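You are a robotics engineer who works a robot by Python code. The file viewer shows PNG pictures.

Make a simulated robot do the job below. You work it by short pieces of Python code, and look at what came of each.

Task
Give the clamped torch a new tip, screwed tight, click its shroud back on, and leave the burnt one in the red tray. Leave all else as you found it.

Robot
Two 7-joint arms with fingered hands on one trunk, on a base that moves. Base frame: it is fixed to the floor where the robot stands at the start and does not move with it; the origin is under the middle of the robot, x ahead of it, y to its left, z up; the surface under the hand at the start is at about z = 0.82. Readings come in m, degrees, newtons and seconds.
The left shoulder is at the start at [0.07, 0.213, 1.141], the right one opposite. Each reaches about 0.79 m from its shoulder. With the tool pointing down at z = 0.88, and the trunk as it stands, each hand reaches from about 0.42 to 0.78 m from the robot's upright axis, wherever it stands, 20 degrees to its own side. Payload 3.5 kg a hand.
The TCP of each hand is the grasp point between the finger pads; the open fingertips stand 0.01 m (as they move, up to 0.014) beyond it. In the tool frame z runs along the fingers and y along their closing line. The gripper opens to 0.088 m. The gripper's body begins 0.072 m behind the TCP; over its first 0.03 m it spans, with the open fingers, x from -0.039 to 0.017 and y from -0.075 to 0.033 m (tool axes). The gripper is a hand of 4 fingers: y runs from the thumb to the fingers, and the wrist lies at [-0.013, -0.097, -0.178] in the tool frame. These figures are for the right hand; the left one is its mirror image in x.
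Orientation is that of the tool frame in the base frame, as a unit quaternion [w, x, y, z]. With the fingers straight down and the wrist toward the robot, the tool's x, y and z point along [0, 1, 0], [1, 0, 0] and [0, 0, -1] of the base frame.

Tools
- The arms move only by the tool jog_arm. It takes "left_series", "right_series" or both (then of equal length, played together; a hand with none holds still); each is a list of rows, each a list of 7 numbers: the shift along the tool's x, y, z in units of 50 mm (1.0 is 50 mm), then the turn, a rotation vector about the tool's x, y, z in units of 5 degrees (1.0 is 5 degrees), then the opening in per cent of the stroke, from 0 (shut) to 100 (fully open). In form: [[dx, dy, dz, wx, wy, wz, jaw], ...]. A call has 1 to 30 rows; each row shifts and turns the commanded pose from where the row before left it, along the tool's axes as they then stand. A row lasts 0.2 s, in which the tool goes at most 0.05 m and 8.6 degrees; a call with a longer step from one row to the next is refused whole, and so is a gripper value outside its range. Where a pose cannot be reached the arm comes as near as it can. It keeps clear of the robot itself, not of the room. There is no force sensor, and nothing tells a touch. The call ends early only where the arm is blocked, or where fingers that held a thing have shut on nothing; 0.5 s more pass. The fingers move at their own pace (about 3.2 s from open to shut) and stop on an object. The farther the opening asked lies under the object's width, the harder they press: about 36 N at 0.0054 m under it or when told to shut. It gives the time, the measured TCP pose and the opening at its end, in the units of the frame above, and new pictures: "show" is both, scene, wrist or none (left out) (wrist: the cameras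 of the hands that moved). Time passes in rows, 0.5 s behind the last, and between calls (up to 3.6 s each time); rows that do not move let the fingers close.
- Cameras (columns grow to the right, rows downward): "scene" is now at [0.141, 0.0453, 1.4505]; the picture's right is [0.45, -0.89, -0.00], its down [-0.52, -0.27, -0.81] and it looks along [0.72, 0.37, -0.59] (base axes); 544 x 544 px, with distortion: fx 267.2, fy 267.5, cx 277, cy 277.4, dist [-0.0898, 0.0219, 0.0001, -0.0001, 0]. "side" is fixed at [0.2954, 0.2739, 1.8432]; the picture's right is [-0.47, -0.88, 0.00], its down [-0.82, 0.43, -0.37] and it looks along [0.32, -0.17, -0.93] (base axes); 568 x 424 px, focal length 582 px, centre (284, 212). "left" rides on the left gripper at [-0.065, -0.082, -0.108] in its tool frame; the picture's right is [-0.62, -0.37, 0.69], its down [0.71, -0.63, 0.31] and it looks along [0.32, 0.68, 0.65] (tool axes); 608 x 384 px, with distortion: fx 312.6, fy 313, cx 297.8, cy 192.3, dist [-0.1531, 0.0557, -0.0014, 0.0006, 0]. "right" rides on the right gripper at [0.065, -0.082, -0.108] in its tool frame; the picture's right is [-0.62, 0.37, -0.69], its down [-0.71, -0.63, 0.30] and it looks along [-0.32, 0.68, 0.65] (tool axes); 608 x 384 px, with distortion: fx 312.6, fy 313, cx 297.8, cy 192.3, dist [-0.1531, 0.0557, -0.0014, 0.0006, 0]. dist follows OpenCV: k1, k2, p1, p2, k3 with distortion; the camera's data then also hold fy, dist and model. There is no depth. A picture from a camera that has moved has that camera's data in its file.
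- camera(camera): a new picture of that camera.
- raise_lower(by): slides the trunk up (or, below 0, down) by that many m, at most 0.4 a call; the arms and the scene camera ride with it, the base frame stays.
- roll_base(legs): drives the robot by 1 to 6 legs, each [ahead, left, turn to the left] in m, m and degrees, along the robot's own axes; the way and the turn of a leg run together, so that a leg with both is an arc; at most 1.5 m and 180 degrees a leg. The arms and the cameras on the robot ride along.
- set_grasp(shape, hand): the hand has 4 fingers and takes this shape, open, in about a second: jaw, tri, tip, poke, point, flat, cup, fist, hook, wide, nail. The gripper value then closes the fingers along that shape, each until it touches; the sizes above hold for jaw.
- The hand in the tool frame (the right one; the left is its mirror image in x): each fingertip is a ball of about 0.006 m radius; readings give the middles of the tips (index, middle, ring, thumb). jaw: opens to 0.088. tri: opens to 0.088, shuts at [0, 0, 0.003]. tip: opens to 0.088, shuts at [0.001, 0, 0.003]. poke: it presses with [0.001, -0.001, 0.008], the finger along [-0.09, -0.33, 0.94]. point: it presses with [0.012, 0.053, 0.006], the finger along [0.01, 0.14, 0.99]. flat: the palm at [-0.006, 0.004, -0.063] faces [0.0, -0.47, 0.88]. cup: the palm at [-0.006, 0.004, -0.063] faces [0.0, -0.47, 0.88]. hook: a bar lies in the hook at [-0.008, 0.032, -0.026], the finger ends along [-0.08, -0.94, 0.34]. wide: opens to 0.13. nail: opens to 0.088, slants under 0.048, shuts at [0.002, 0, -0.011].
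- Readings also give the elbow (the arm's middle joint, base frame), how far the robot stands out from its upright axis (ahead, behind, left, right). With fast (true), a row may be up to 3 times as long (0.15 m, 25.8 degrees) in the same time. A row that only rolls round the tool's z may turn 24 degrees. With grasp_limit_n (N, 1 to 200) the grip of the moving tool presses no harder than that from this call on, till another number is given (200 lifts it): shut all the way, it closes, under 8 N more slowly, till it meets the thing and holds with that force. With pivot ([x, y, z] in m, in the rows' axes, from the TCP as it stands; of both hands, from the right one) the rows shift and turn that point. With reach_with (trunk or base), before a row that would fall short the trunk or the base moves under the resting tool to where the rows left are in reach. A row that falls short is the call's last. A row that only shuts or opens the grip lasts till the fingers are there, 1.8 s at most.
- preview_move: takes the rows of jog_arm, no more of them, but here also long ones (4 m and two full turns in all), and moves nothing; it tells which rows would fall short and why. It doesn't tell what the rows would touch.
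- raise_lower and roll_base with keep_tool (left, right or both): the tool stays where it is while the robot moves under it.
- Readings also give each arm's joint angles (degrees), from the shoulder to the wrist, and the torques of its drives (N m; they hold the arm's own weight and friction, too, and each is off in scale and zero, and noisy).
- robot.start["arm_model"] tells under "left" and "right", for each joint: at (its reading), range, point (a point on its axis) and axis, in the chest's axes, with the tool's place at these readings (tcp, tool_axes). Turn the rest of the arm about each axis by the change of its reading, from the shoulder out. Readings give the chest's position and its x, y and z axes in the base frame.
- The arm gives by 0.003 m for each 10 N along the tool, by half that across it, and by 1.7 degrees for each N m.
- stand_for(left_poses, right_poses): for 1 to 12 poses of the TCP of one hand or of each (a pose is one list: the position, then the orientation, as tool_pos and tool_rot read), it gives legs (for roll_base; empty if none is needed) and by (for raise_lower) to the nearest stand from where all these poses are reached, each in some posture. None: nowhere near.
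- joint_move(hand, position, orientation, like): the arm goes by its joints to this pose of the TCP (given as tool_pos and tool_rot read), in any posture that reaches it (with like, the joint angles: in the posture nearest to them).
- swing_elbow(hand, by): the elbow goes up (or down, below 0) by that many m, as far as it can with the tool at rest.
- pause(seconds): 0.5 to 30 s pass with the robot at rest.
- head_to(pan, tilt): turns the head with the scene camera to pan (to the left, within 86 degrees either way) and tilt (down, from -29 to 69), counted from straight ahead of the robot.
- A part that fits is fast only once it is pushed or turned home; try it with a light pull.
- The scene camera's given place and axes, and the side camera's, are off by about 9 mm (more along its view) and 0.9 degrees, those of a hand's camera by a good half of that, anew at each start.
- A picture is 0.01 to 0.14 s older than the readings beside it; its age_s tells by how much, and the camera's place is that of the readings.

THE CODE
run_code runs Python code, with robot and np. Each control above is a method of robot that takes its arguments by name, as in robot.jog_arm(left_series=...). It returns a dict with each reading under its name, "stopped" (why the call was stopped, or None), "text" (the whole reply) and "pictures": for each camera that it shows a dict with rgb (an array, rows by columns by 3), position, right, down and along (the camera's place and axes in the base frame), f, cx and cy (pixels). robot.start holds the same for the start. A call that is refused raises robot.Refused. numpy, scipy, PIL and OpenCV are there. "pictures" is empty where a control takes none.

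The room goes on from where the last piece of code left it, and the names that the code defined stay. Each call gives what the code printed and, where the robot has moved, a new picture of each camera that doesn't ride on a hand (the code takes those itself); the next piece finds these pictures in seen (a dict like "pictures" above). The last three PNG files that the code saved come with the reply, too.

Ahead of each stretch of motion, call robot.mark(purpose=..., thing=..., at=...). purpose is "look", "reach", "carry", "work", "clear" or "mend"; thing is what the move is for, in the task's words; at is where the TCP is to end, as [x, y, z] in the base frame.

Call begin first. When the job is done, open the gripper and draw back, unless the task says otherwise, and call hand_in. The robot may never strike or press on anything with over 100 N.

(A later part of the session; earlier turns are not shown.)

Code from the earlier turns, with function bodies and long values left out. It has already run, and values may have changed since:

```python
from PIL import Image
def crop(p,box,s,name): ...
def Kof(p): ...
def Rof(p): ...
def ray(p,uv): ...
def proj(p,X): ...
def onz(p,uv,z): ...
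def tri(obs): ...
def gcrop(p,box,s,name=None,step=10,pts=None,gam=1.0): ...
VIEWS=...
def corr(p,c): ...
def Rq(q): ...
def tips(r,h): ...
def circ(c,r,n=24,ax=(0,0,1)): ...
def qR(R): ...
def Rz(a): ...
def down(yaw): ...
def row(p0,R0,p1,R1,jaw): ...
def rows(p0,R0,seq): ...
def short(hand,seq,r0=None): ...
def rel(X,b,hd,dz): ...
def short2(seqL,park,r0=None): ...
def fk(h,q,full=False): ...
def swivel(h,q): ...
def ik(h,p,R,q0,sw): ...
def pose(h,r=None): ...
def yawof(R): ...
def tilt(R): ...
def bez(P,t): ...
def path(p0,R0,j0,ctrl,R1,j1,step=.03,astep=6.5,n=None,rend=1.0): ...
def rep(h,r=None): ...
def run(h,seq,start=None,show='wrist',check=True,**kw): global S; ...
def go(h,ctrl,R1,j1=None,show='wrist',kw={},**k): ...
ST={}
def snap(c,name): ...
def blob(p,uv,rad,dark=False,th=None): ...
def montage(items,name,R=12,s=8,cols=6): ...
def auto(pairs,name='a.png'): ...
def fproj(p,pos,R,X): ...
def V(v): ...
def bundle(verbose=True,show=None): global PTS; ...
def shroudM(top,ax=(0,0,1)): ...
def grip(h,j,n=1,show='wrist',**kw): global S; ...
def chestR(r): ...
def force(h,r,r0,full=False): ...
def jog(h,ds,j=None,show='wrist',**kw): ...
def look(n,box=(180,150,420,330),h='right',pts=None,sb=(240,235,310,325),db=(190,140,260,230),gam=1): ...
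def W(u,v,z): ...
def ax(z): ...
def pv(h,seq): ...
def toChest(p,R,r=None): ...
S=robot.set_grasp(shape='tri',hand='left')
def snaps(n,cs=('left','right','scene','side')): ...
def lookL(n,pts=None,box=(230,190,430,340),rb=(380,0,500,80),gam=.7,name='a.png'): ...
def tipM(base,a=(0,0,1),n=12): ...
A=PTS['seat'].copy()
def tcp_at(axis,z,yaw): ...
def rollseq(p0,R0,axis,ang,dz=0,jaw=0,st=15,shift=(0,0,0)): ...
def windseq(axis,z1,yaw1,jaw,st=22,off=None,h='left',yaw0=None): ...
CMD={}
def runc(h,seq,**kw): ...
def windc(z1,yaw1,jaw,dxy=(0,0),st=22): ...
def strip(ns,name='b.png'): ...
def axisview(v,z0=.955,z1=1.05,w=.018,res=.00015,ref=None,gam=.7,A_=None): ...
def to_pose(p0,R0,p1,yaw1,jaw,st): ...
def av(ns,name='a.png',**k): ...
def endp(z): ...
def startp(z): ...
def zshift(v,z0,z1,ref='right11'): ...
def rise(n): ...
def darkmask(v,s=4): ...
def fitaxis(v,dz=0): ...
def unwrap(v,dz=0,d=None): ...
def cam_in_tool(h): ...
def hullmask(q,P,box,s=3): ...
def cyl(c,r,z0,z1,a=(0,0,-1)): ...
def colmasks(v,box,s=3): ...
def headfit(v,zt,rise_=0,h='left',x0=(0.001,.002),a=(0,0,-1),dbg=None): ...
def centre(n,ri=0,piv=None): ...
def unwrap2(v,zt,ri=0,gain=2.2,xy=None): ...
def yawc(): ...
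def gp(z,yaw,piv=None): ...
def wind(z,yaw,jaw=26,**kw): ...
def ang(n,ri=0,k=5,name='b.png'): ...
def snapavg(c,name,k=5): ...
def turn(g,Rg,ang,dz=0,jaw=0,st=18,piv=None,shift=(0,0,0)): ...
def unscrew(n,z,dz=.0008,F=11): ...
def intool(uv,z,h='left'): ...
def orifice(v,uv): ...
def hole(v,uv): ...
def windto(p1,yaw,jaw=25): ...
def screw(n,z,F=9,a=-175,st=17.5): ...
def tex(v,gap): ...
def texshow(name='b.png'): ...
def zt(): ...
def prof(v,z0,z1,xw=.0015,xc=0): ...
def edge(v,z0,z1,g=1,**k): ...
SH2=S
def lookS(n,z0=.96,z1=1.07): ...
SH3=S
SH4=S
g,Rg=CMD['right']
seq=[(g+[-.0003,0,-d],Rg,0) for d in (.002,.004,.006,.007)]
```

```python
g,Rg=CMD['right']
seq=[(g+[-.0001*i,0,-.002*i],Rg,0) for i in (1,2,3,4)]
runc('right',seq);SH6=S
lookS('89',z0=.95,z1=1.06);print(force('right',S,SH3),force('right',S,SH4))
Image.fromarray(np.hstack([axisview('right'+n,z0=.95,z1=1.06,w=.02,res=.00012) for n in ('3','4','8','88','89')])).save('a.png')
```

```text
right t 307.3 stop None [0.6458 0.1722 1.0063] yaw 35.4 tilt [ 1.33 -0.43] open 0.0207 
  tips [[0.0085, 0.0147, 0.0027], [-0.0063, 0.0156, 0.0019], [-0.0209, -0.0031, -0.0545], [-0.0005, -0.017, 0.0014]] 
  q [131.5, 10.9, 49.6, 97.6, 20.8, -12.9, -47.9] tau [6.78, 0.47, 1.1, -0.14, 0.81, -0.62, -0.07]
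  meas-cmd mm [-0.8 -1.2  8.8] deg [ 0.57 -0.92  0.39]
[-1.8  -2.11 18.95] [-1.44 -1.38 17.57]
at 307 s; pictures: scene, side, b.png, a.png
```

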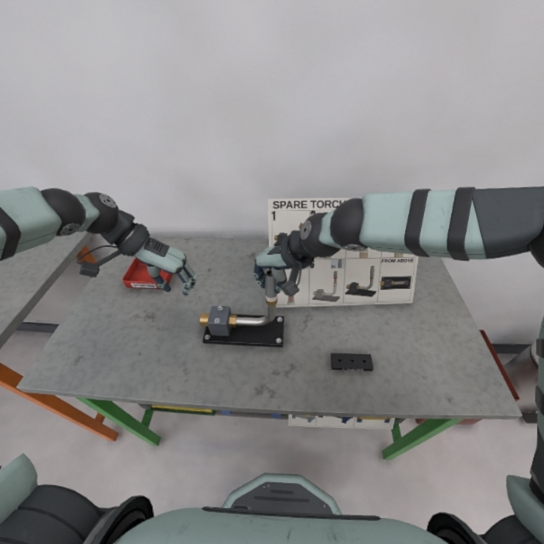

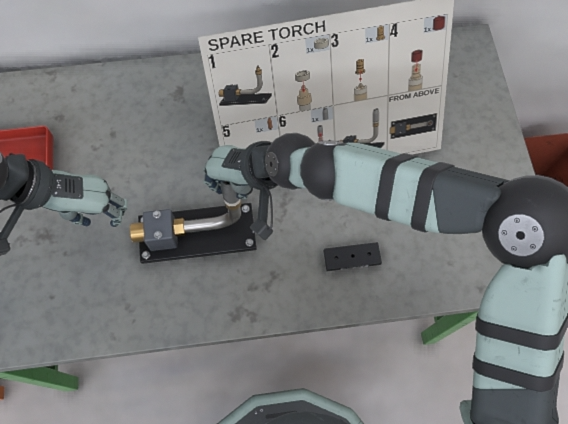

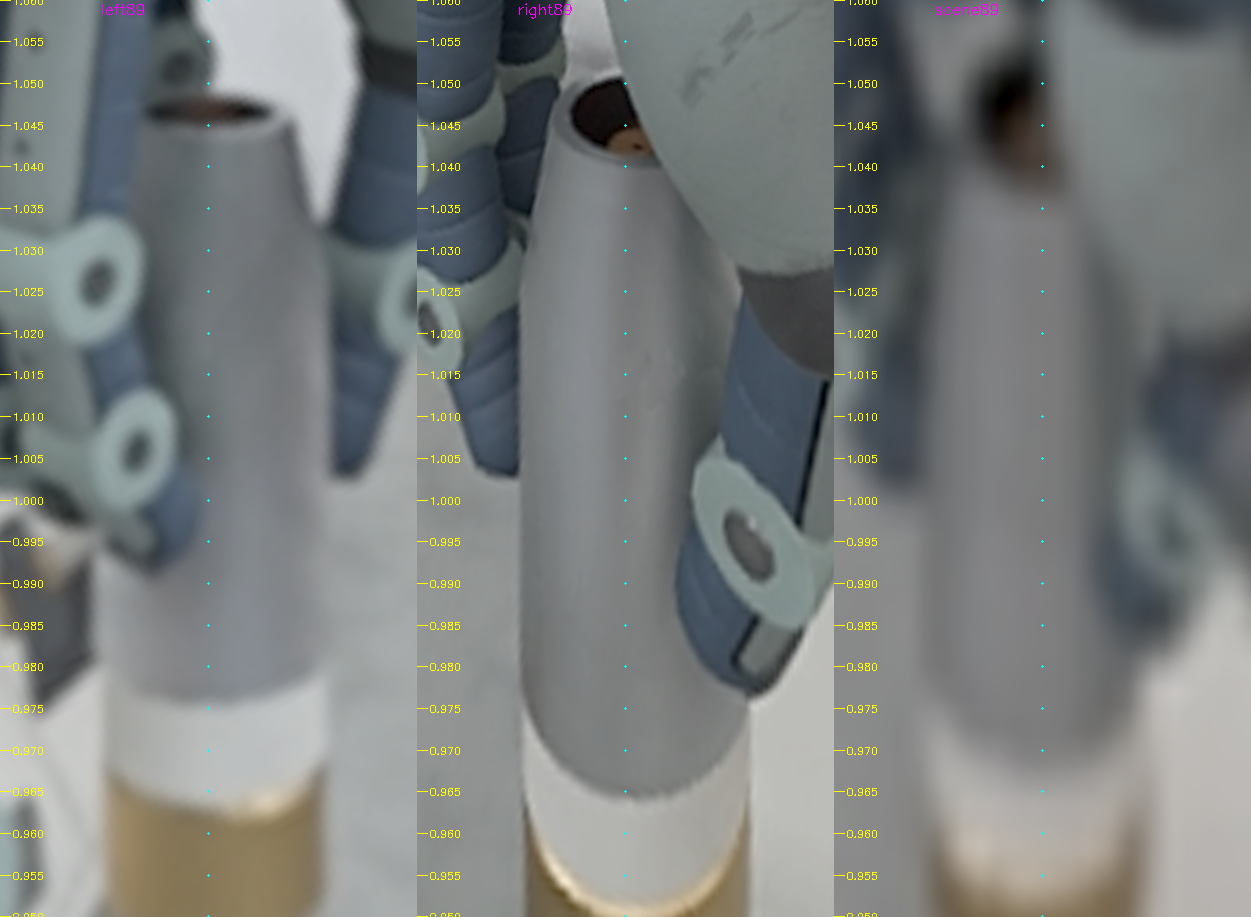

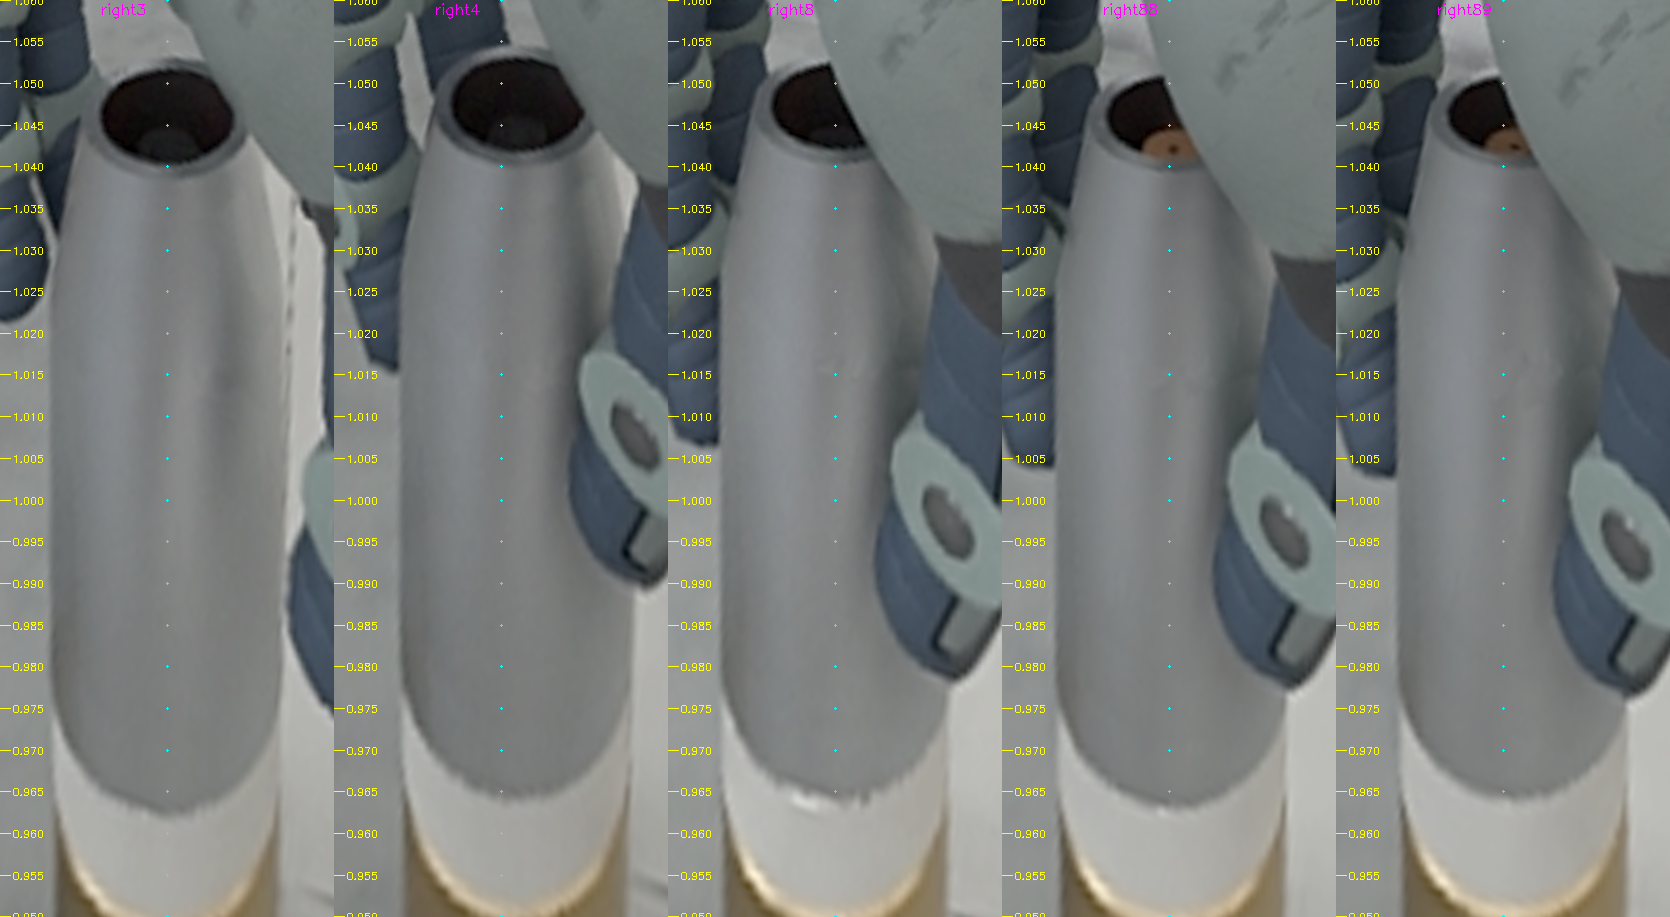

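```python
g,Rg=CMD['right']
seq=[(g+[0,0,d],Rg,0) for d in (.004,.008,.011,.0125)]
runc('right',seq);SH7=S
lookS('90',z0=.95,z1=1.06);print(force('right',S,SH3),force('right',S,SH4))
Image.fromarray(np.hstack([axisview('left'+n,ref='left84',z0=.95,z1=1.06,w=.02,res=.00012) for n in ('87','88','89','90')])).save('a.png')
```

```text
right t 308.5 stop None [0.6456 0.1733 1.0101] yaw 35.5 tilt [ 0.66 -0.73] open 0.0193 
  tips [[0.0086, 0.0159, 0.0032], [-0.0068, 0.0163, 0.0049], [-0.0209, -0.0031, -0.0545], [0.0011, -0.0158, 0.0019]] 
  q [132.3, 11.1, 49.7, 97.9, 21.2, -14.0, -47.7] tau [15.63, 5.5, 4.92, -3.53, -0.21, 0.24, 0.1]
  meas-cmd mm [-1.  -0.1  0.1] deg [ 0.27 -0.25  0.49]
[ 2.29  1.81 -0.82] [ 2.64  2.54 -2.22]
at 309 s; pictures: scene, side, b.png, a.png
```

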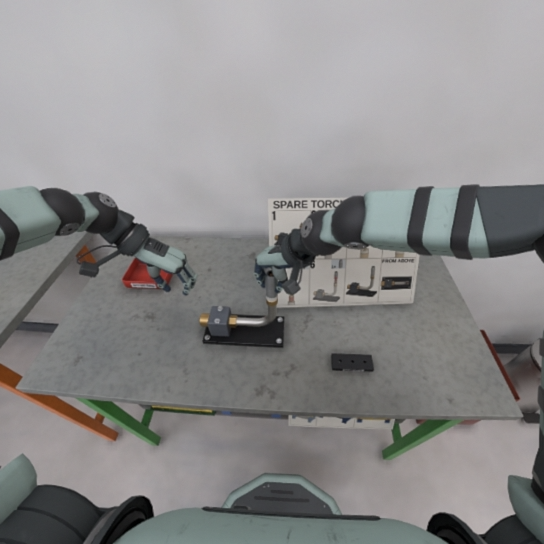

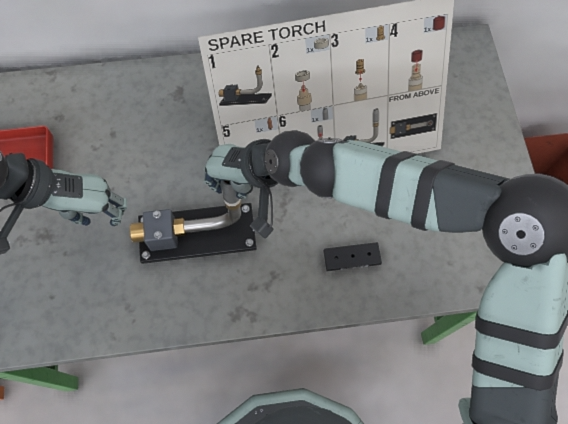

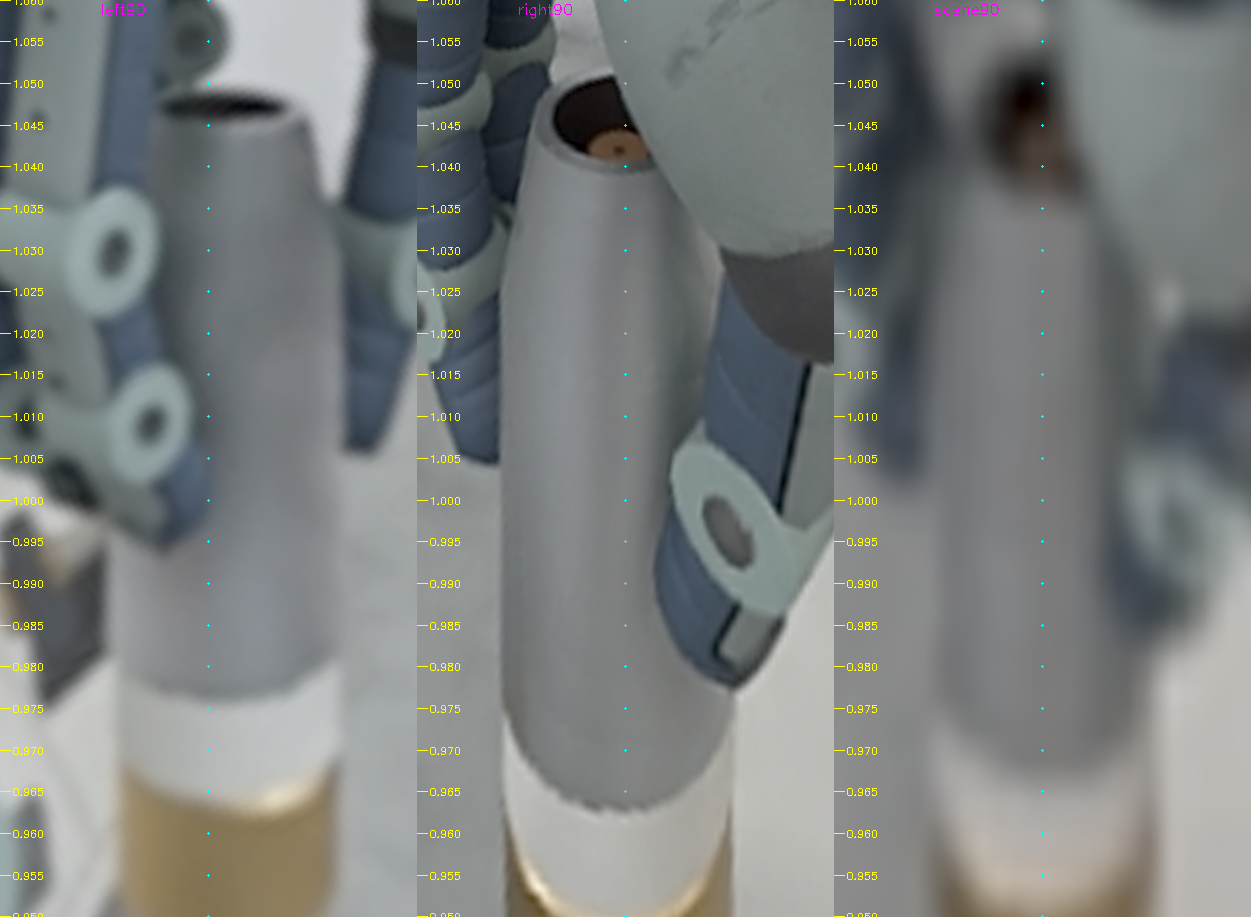

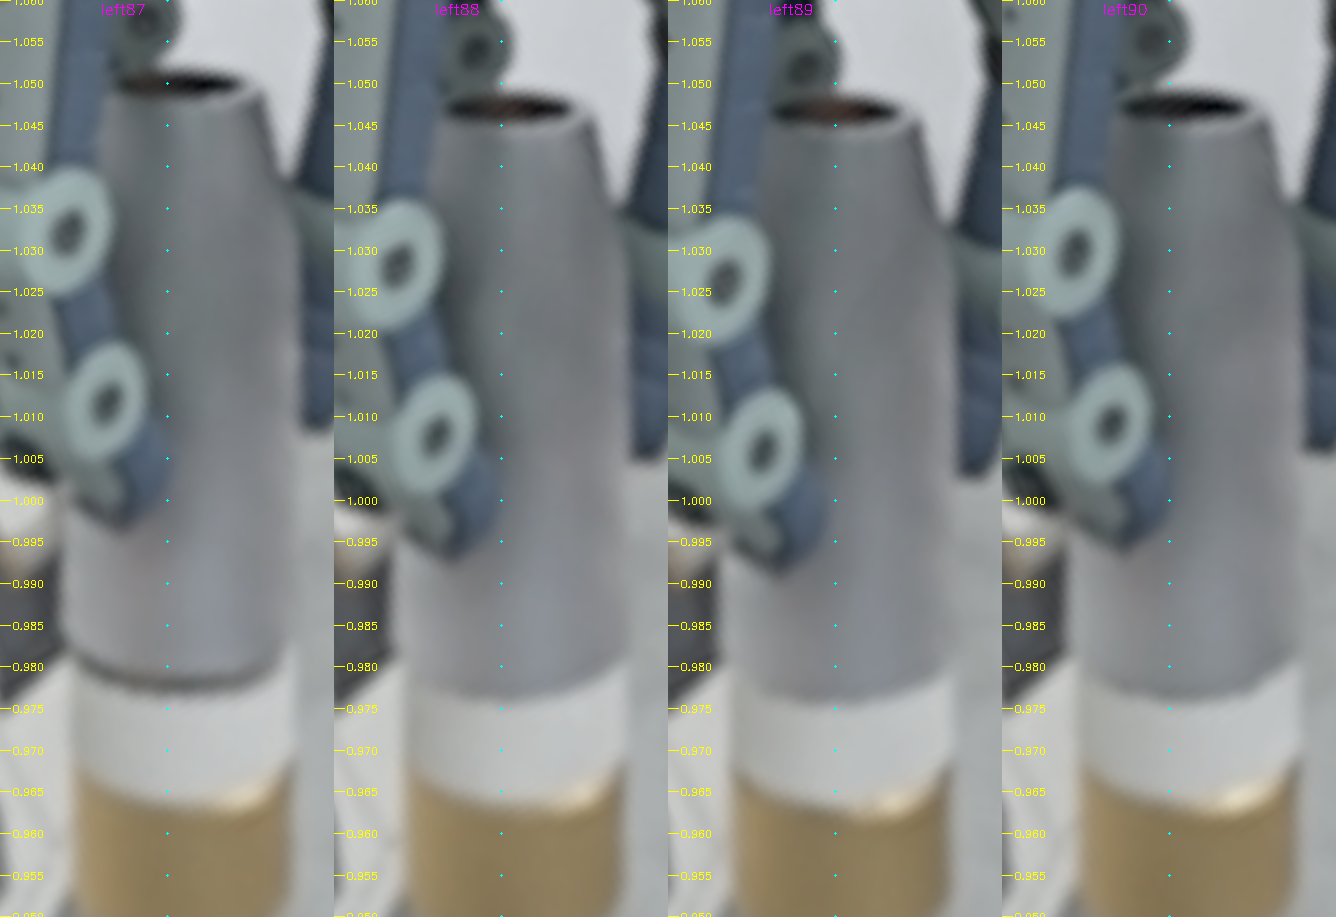

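```python
g,Rg=CMD['right'];GN=g.copy()
seq=[(g+[.0003,.0002,d],Rg,0) for d in (.0015,.003)]
runc('right',seq);SH8=S
lookS('91',z0=.95,z1=1.06);print(force('right',S,SH3),force('right',S,SH4))
Image.fromarray(np.hstack([axisview('left'+n,ref='left84',z0=.95,z1=1.06,w=.02,res=.00012) for n in ('87','88','89','90','91')])).save('a.png')
```

```text
right t 309.1 stop None [0.6451 0.1738 1.0106] yaw 35.6 tilt [ 0.45 -0.62] open 0.0193 
  tips [[0.0075, 0.0161, 0.0023], [-0.008, 0.0167, 0.0036], [-0.0209, -0.0031, -0.0545], [0.0002, -0.0161, 0.0022]] 
  q [132.3, 11.1, 49.7, 97.8, 21.2, -14.2, -47.7] tau [17.3, 5.82, 5.59, -5.07, -0.19, 0.37, 0.12]
  meas-cmd mm [-1.8  0.2 -2.4] deg [ 0.38 -0.05  0.59]
[ 2.91  3.49 -5.17] [ 3.26  4.22 -6.58]
at 309 s; pictures: scene, side, b.png, a.png
```

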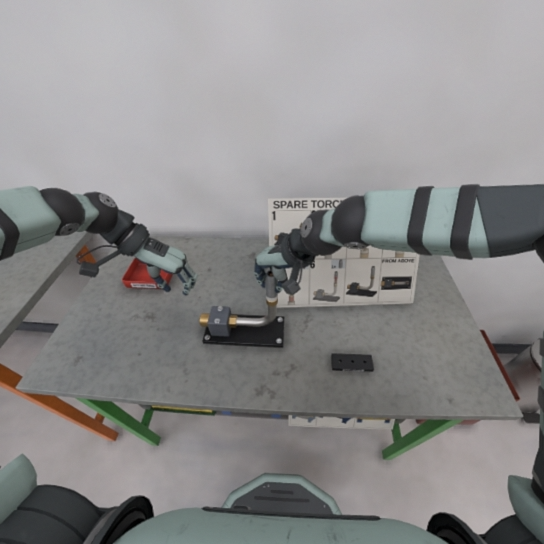

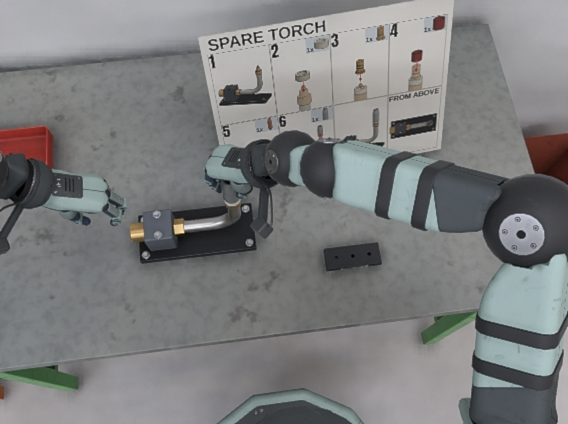

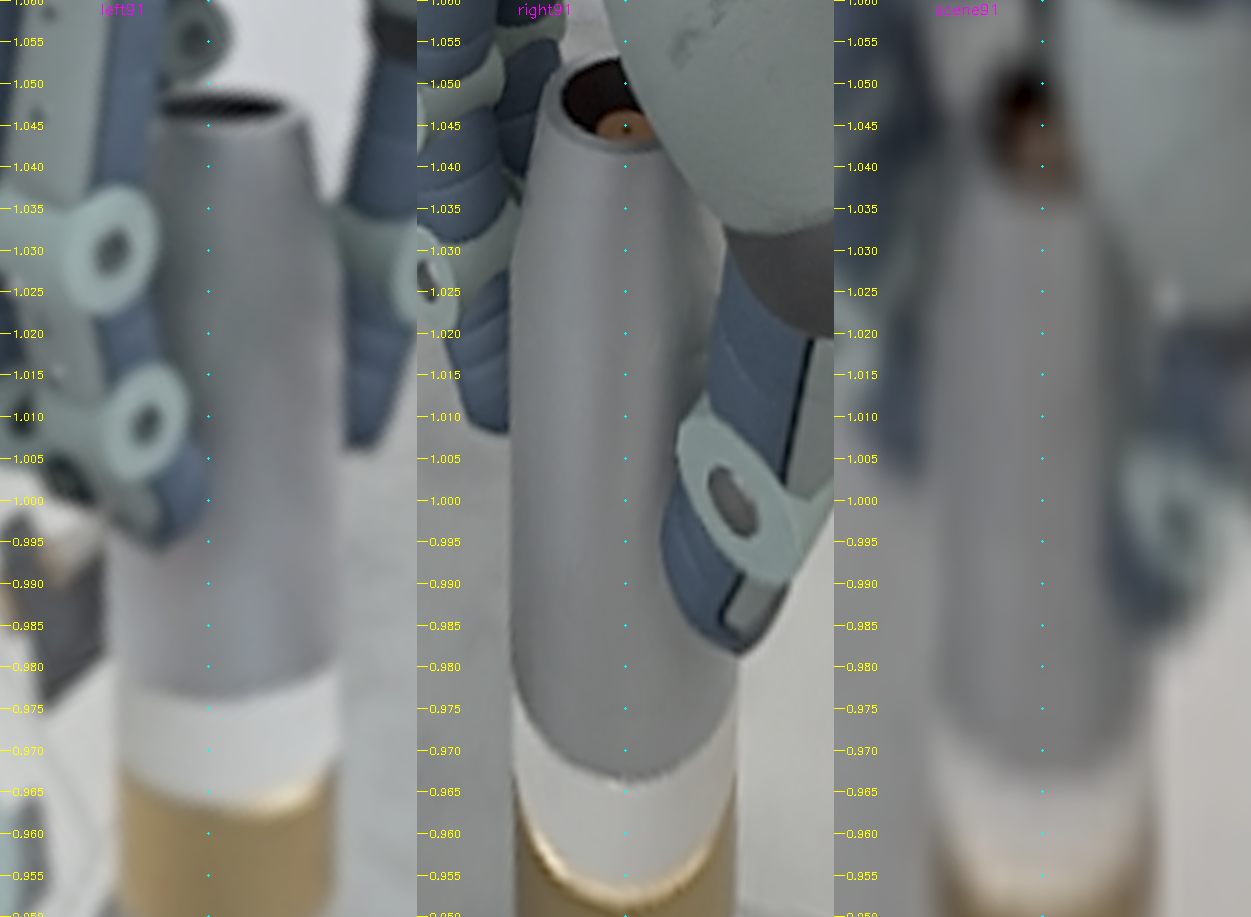

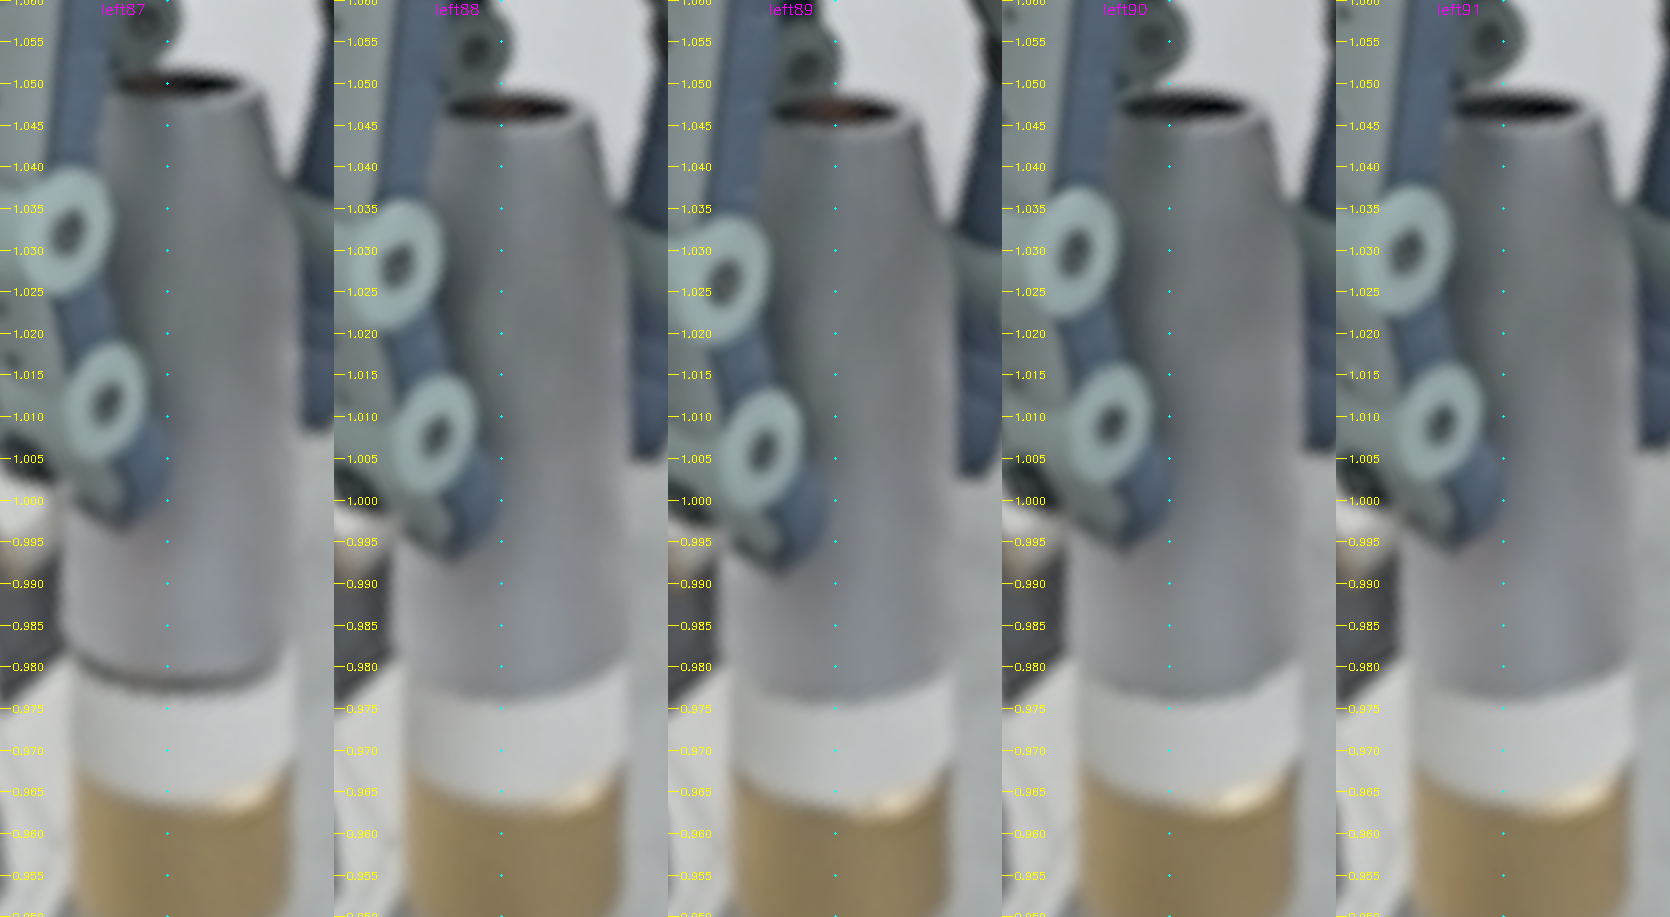

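```python
for n in ('3','4','6','7','8','9','10','84','85','86','87','88','89','90','91'):
    r=ST['right'+n];print(n,r['right_tool_pos'],force('right',r,SH4),r['right_joint torques'],r['right_joint angles'])
for i in range(3):
    r=robot.camera(camera='right');print(r.get('right_joint torques'))
```

```text
3 [0.6469, 0.172, 1.017] [ 0.59  0.83 -0.37] [14.5, 3.88, 5.18, -4.25, -0.48, 0.25, 0.04] [132.1, 11.2, 50.4, 96.5, 22.0, -15.8, -47.1]
4 [0.6461, 0.1712, 1.0159] [ 2.03 -0.98 -2.48] [14.75, 4.42, 6.81, -3.88, -1.06, 0.06, 0.16] [132.1, 11.3, 50.4, 96.5, 22.0, -15.7, -47.2]
6 [0.6651, 0.1624, 1.0299] [ 1.54  1.46 -2.26] [15.36, 5.15, 5.68, -4.13, -0.5, 0.33, 0.04] [132.0, 10.2, 49.7, 90.7, 21.5, -20.4, -48.8]
7 [0.6458, 0.1719, 1.0108] [ 0.72  0.4  -0.37] [14.72, 4.93, 5.63, -3.44, -0.57, 0.39, 0.07] [131.9, 10.8, 49.7, 96.9, 21.1, -15.0, -47.2]
8 [0.6455, 0.172, 1.0109] [ 0.8   0.79 -1.3 ] [15.02, 4.47, 5.85, -4.02, -0.53, 0.38, 0.09] [131.9, 10.8, 49.7, 96.9, 21.1, -14.9, -47.1]
9 [0.6462, 0.1725, 1.0242] [ 1.01  1.22 -1.88] [14.86, 5.06, 5.53, -4.36, -0.56, 0.32, 0.02] [133.5, 10.9, 50.2, 96.2, 21.8, -16.8, -46.2]
10 [0.6465, 0.175, 1.0903] [ 0.44  1.31 -1.72] [14.04, 5.11, 4.98, -5.03, -0.61, 0.3, 0.04] [139.7, 10.5, 52.2, 91.7, 24.0, -26.4, -44.5]
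84 [0.6462, 0.1744, 1.0848] [-0.1   0.9  -1.23] [14.39, 5.31, 5.16, -4.57, -0.66, 0.46, 0.04] [139.0, 11.6, 52.3, 92.9, 23.3, -25.4, -45.2]
85 [0.6457, 0.1701, 1.0388] [ 0.26  0.52 -0.77] [15.04, 4.86, 5.41, -3.85, -0.66, 0.45, -0.05] [135.1, 11.8, 51.2, 96.6, 23.0, -18.0, -47.2]
86 [0.6449, 0.172, 1.0346] [ 0.39  0.74 -1.44] [14.68, 5.15, 5.58, -4.33, -0.66, 0.4, 0.0] [134.5, 11.4, 51.1, 96.5, 22.8, -17.5, -47.2]
87 [0.6455, 0.1726, 1.0112] [-0. -0. -0.] [14.89, 4.03, 5.67, -3.69, -0.63, 0.45, 0.04] [132.3, 10.9, 50.1, 97.4, 21.6, -14.4, -47.5]
88 [0.6467, 0.1723, 1.0091] [0.74 0.84 4.95] [12.67, 4.25, 3.48, -2.1, 0.01, 0.07, -0.03] [131.8, 10.9, 49.8, 97.6, 21.2, -13.6, -47.8]
89 [0.6458, 0.1722, 1.0063] [-1.44 -1.38 17.57] [6.78, 0.47, 1.1, -0.14, 0.81, -0.62, -0.07] [131.5, 10.9, 49.6, 97.6, 20.8, -12.9, -47.9]
90 [0.6456, 0.1733, 1.0101] [ 2.64  2.54 -2.22] [15.63, 5.5, 4.92, -3.53, -0.21, 0.24, 0.1] [132.3, 11.1, 49.7, 97.9, 21.2, -14.0, -47.7]
91 [0.6451, 0.1738, 1.0106] [ 3.26  4.22 -6.58] [17.3, 5.82, 5.59, -5.07, -0.19, 0.37, 0.12] [132.3, 11.1, 49.7, 97.8, 21.2, -14.2, -47.7]
None
None
None
at 309 s; pictures: none, as the robot has not moved
```

```python
g,Rg=CMD['right']
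runc('right',[(g+[.0008,.0010,.0005],Rg,0)]);SH9=S
lookS('92',z0=.95,z1=1.06);print(force('right',S,ST['right9']),force('right',S,SH4))
Image.fromarray(np.hstack([axisview('left'+n,ref='left84',z0=.95,z1=1.06,w=.02,res=.00012) for n in ('87','89','91','92')])).save('a.png')
```

```text
right t 309.7 stop None [0.6454 0.1743 1.0105] yaw 35.6 tilt [ 0.5  -0.77] open 0.019 
  tips [[0.0075, 0.0161, 0.0023], [-0.008, 0.0155, 0.004], [-0.0209, -0.0031, -0.0545], [0.0002, -0.0161, 0.0022]] 
  q [132.4, 10.9, 49.8, 97.7, 21.3, -14.3, -47.5] tau [17.71, 5.85, 7.48, -6.2, -0.97, 0.88, 0.1]
  meas-cmd mm [-2.3 -0.3 -3. ] deg [ 0.22 -0.09  0.59]
[-0.64  0.58 -6.13] [ 0.34  1.79 -8.  ]
at 310 s; pictures: scene, side, b.png, a.png
```

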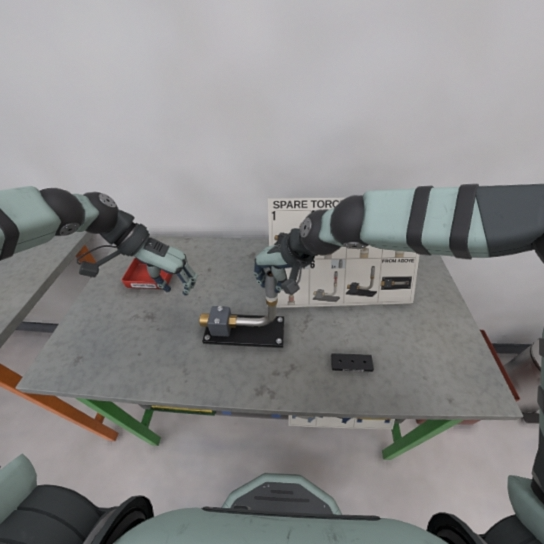

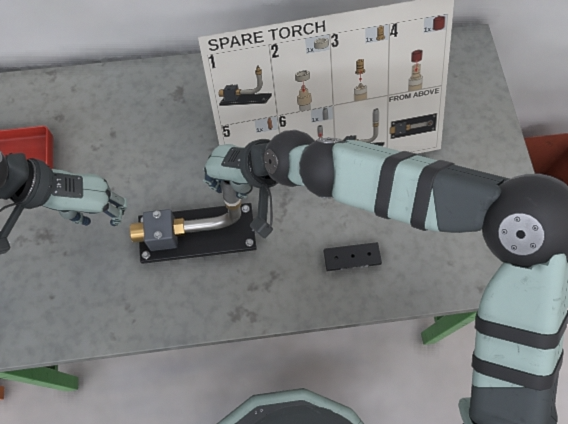

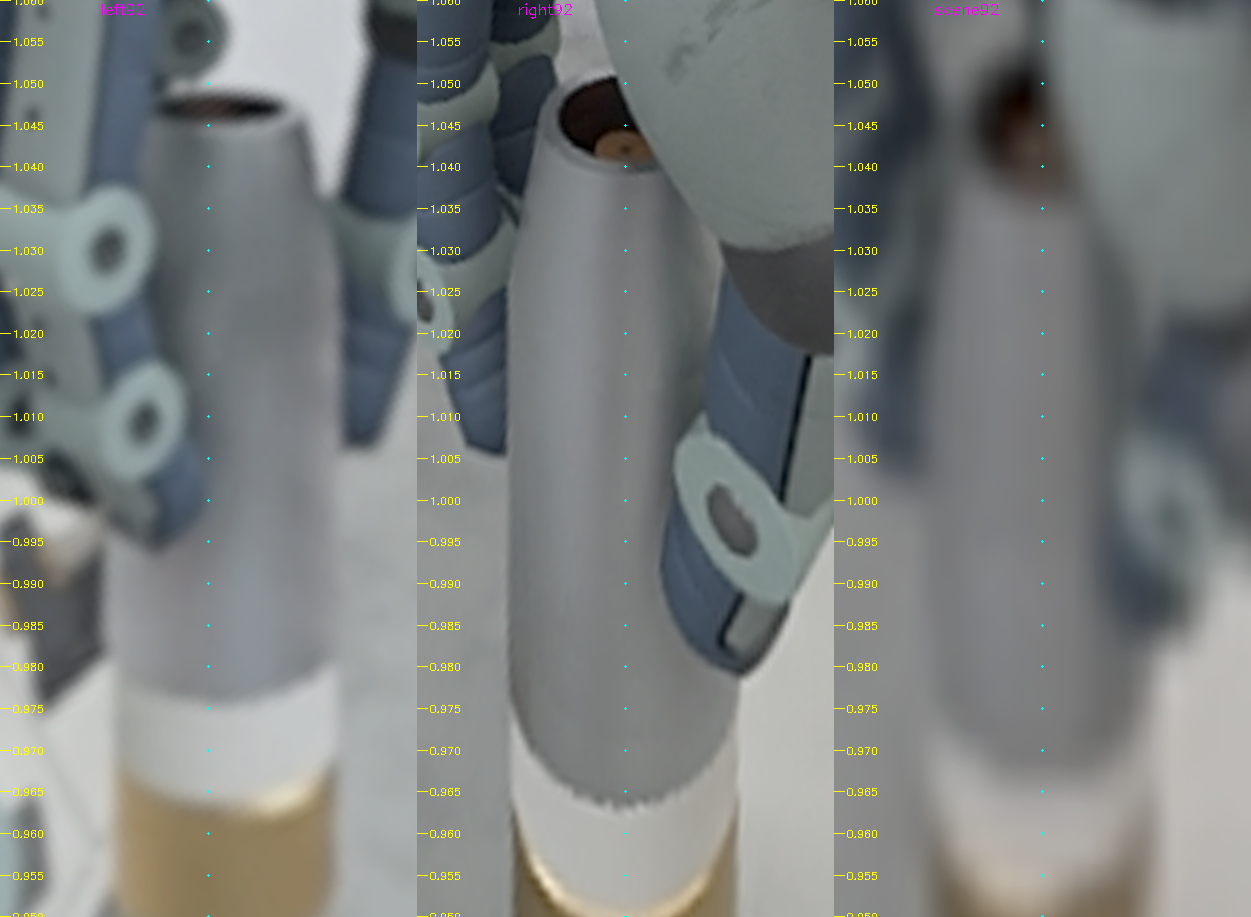

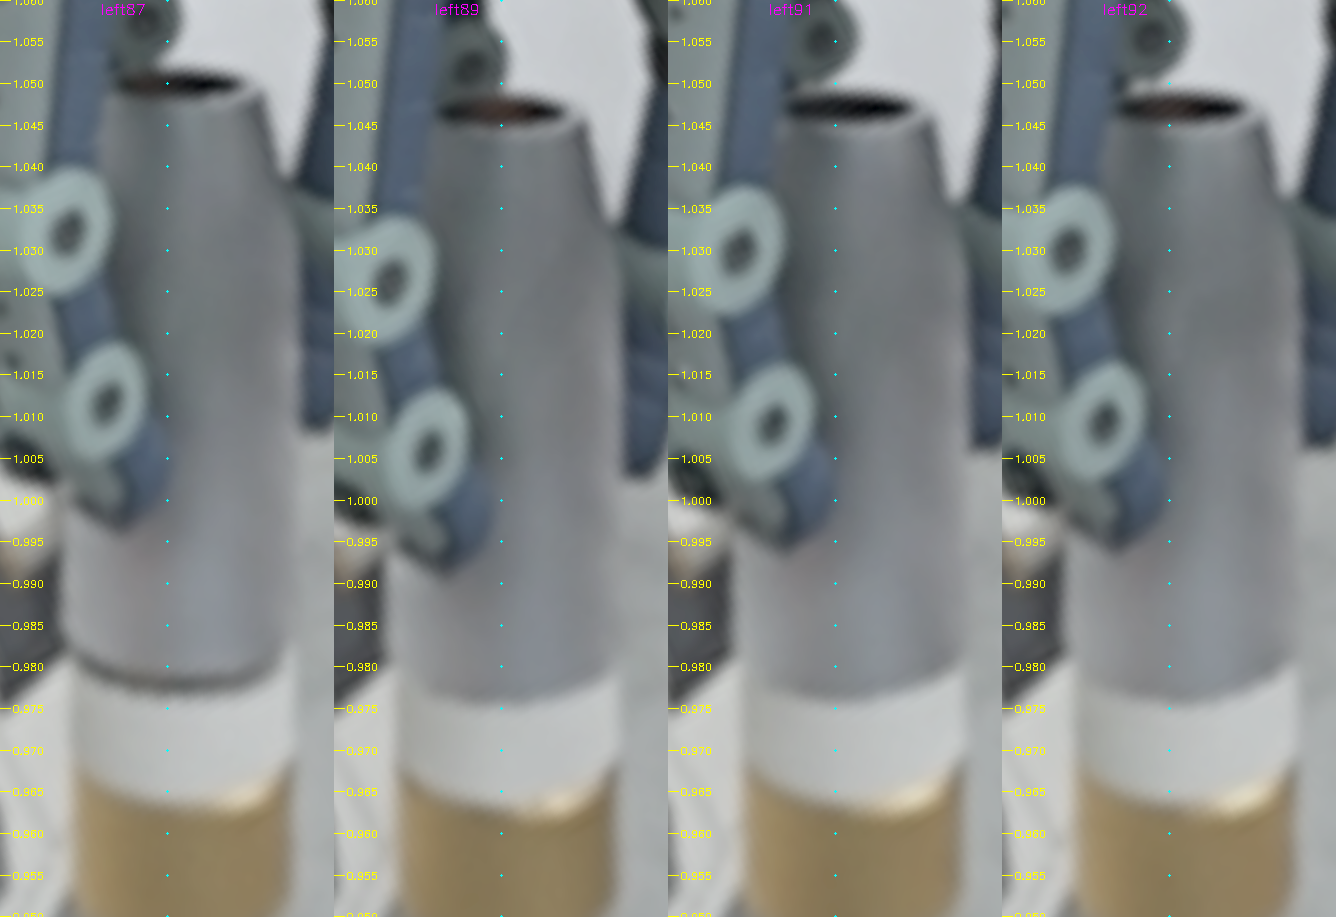

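```python
END=W(.43,-.22,1.12)
robot.mark(purpose='clear',thing='shroud',at=END.tolist())
g,Rg=CMD['right'];g0=g+[0,0,-.004]
runc('right',[(g0,Rg,0),(g0,Rg,58)])
assert S['right_opening']>.04
up=g0+[0,0,.04]
seq=[(g0+[0,0,.008],Rg,58),(g0+[0,0,.022],Rg,58),(up,Rg,58)]+path(up,Rg,58,[up+[0,0,.075],W(.47,-.10,1.13),END],Rg,100,step=.035)
for p_,R_,j in seq: print(p_.round(3),round(np.linalg.norm(p_[:2]-A[:2]),3),round(j))
runc('right',seq)
for c in ('left','right','scene','side'): snapavg(c,c+'93',4)
Image.fromarray(np.hstack([VIEWS[v][1]['rgb'] for v in ('left93','right93')])).save('a.png')
Image.fromarray(np.hstack([axisview(v,z0=.95,z1=1.06,w=.02,res=.00014) for v in ('left93','right93','scene1','scene93','side0','side93')])).save('b.png')
Image.fromarray(np.hstack([VIEWS[v][1]['rgb'] for v in ('side0','side93')])).save('c.png')
```

```text
right t 311.4 stop None [0.6459 0.1738 1.0109] yaw 35.5 tilt [ 0.61 -0.57] open 0.0508 
  tips [[0.0069, 0.0308, 0.0027], [-0.0068, 0.0312, 0.0037], [-0.0214, -0.0066, -0.0474], [-0.0002, -0.0315, 0.0027]] 
  q [132.1, 10.7, 49.7, 97.5, 21.1, -14.0, -47.5] tau [14.59, 3.95, 5.63, -4.08, -0.59, 0.31, 0.04]
  meas-cmd mm [-1.8 -0.8  1.4] deg [ 0.42 -0.2   0.49]
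[0.648 0.175 1.018] 0.002 58
[0.648 0.175 1.032] 0.002 58
[0.648 0.175 1.05 ] 0.002 58
[0.646 0.173 1.065] 0.001 63
[0.64  0.164 1.083] 0.012 67
[0.627 0.147 1.099] 0.033 72
[0.611 0.125 1.109] 0.06 76
[0.593 0.101 1.117] 0.09 81
[0.574 0.076 1.121] 0.122 85
[0.554 0.05  1.123] 0.154 90
[0.535 0.026 1.124] 0.185 94
[0.517 0.003 1.123] 0.214 99
[ 0.501 -0.018  1.122] 0.24 100
[ 0.488 -0.034  1.121] 0.262 100
[ 0.478 -0.047  1.12 ] 0.278 100
right t 315.3 stop None [ 0.4761 -0.0504  1.1195] yaw 35.3 tilt [ 0.71 -0.62] open 0.0852 
  tips [[0.007, 0.0483, 0.0026], [-0.0066, 0.05, 0.0044], [-0.0212, -0.0064, -0.0466], [-0.0003, -0.0502, 0.0003]] 
  q [161.3, 58.1, 44.4, 113.5, 50.7, -37.3, -78.5] tau [9.29, -5.42, 6.66, -3.07, -0.78, 0.15, 0.1]
  meas-cmd mm [-1.7 -3.5 -0.5] deg [ 0.37 -0.3   0.34]
at 315 s; pictures: scene, side, a.png, b.png, c.png
```

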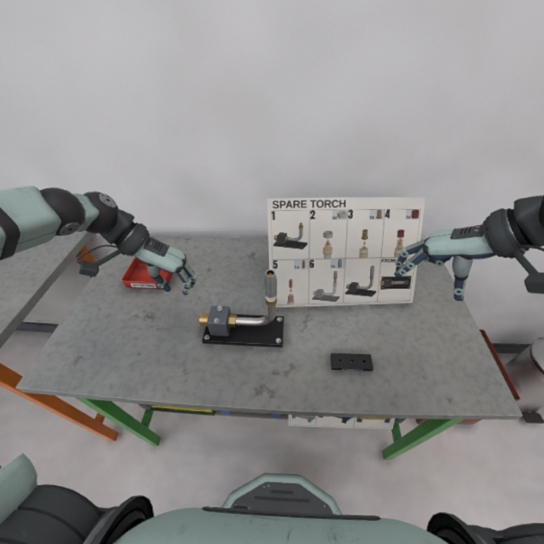

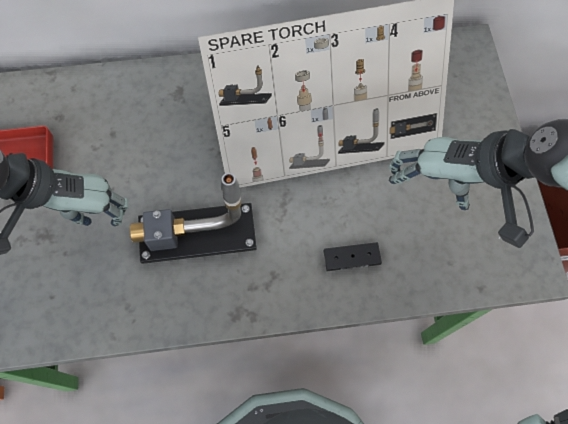

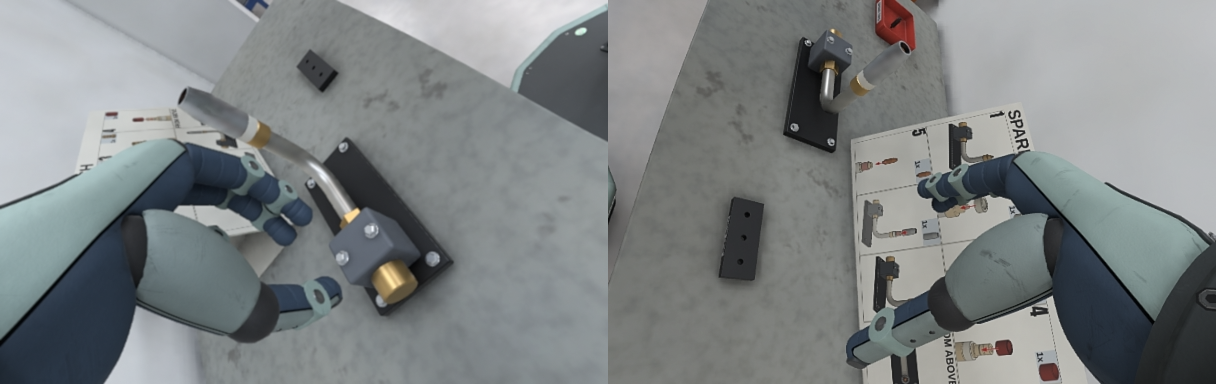

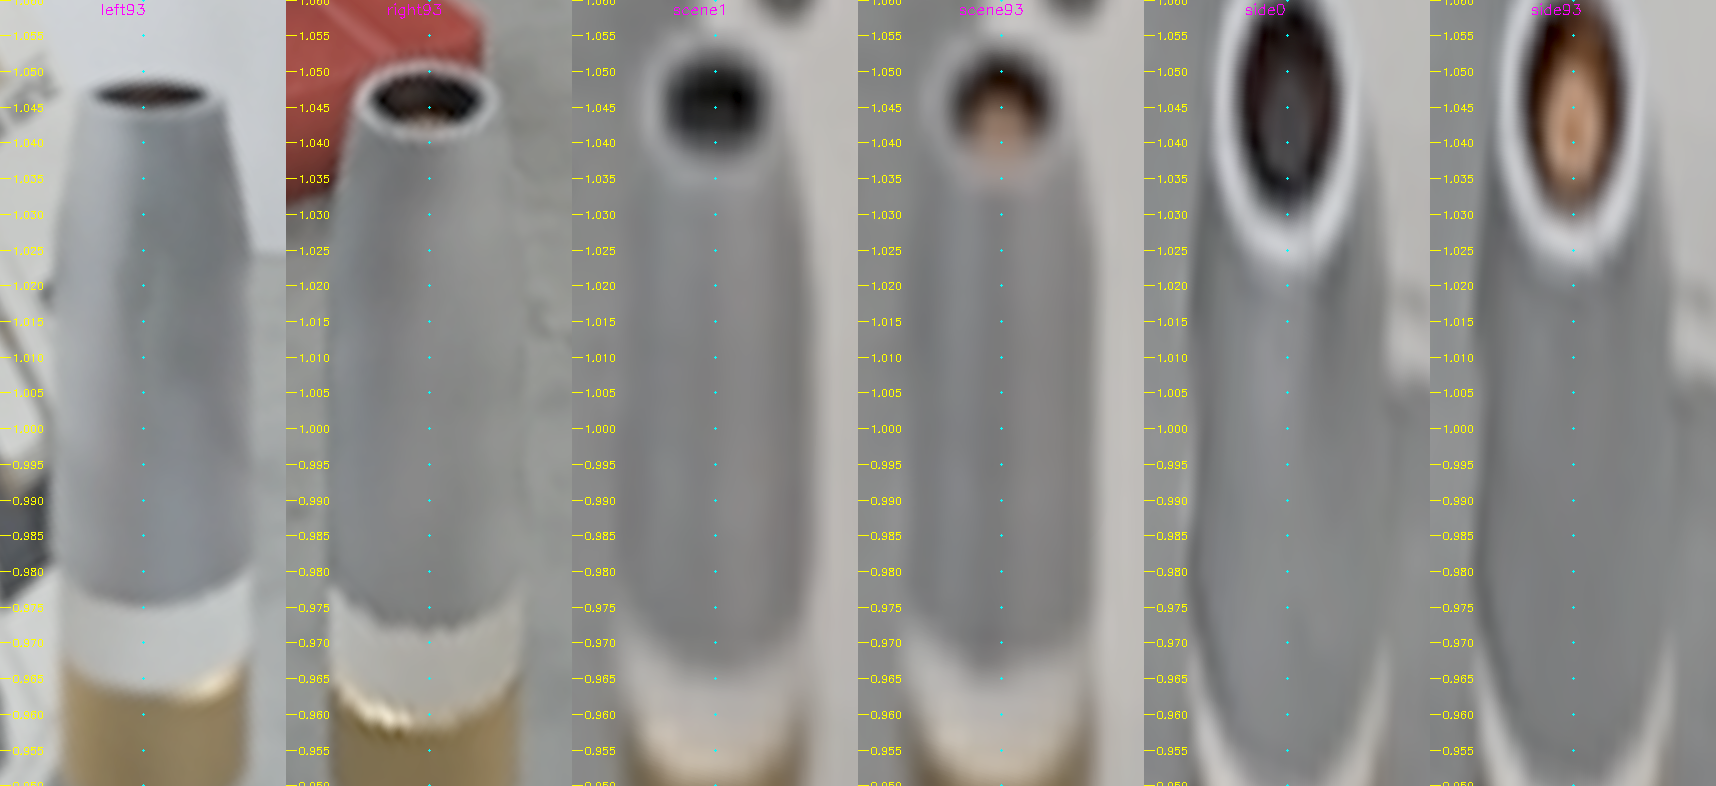

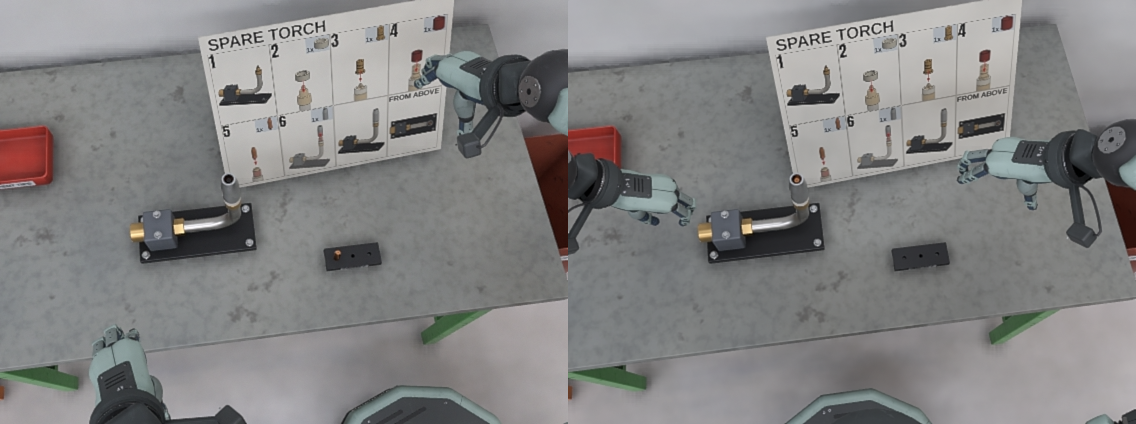

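Request:
hand_in()

```text
Handed in.
```

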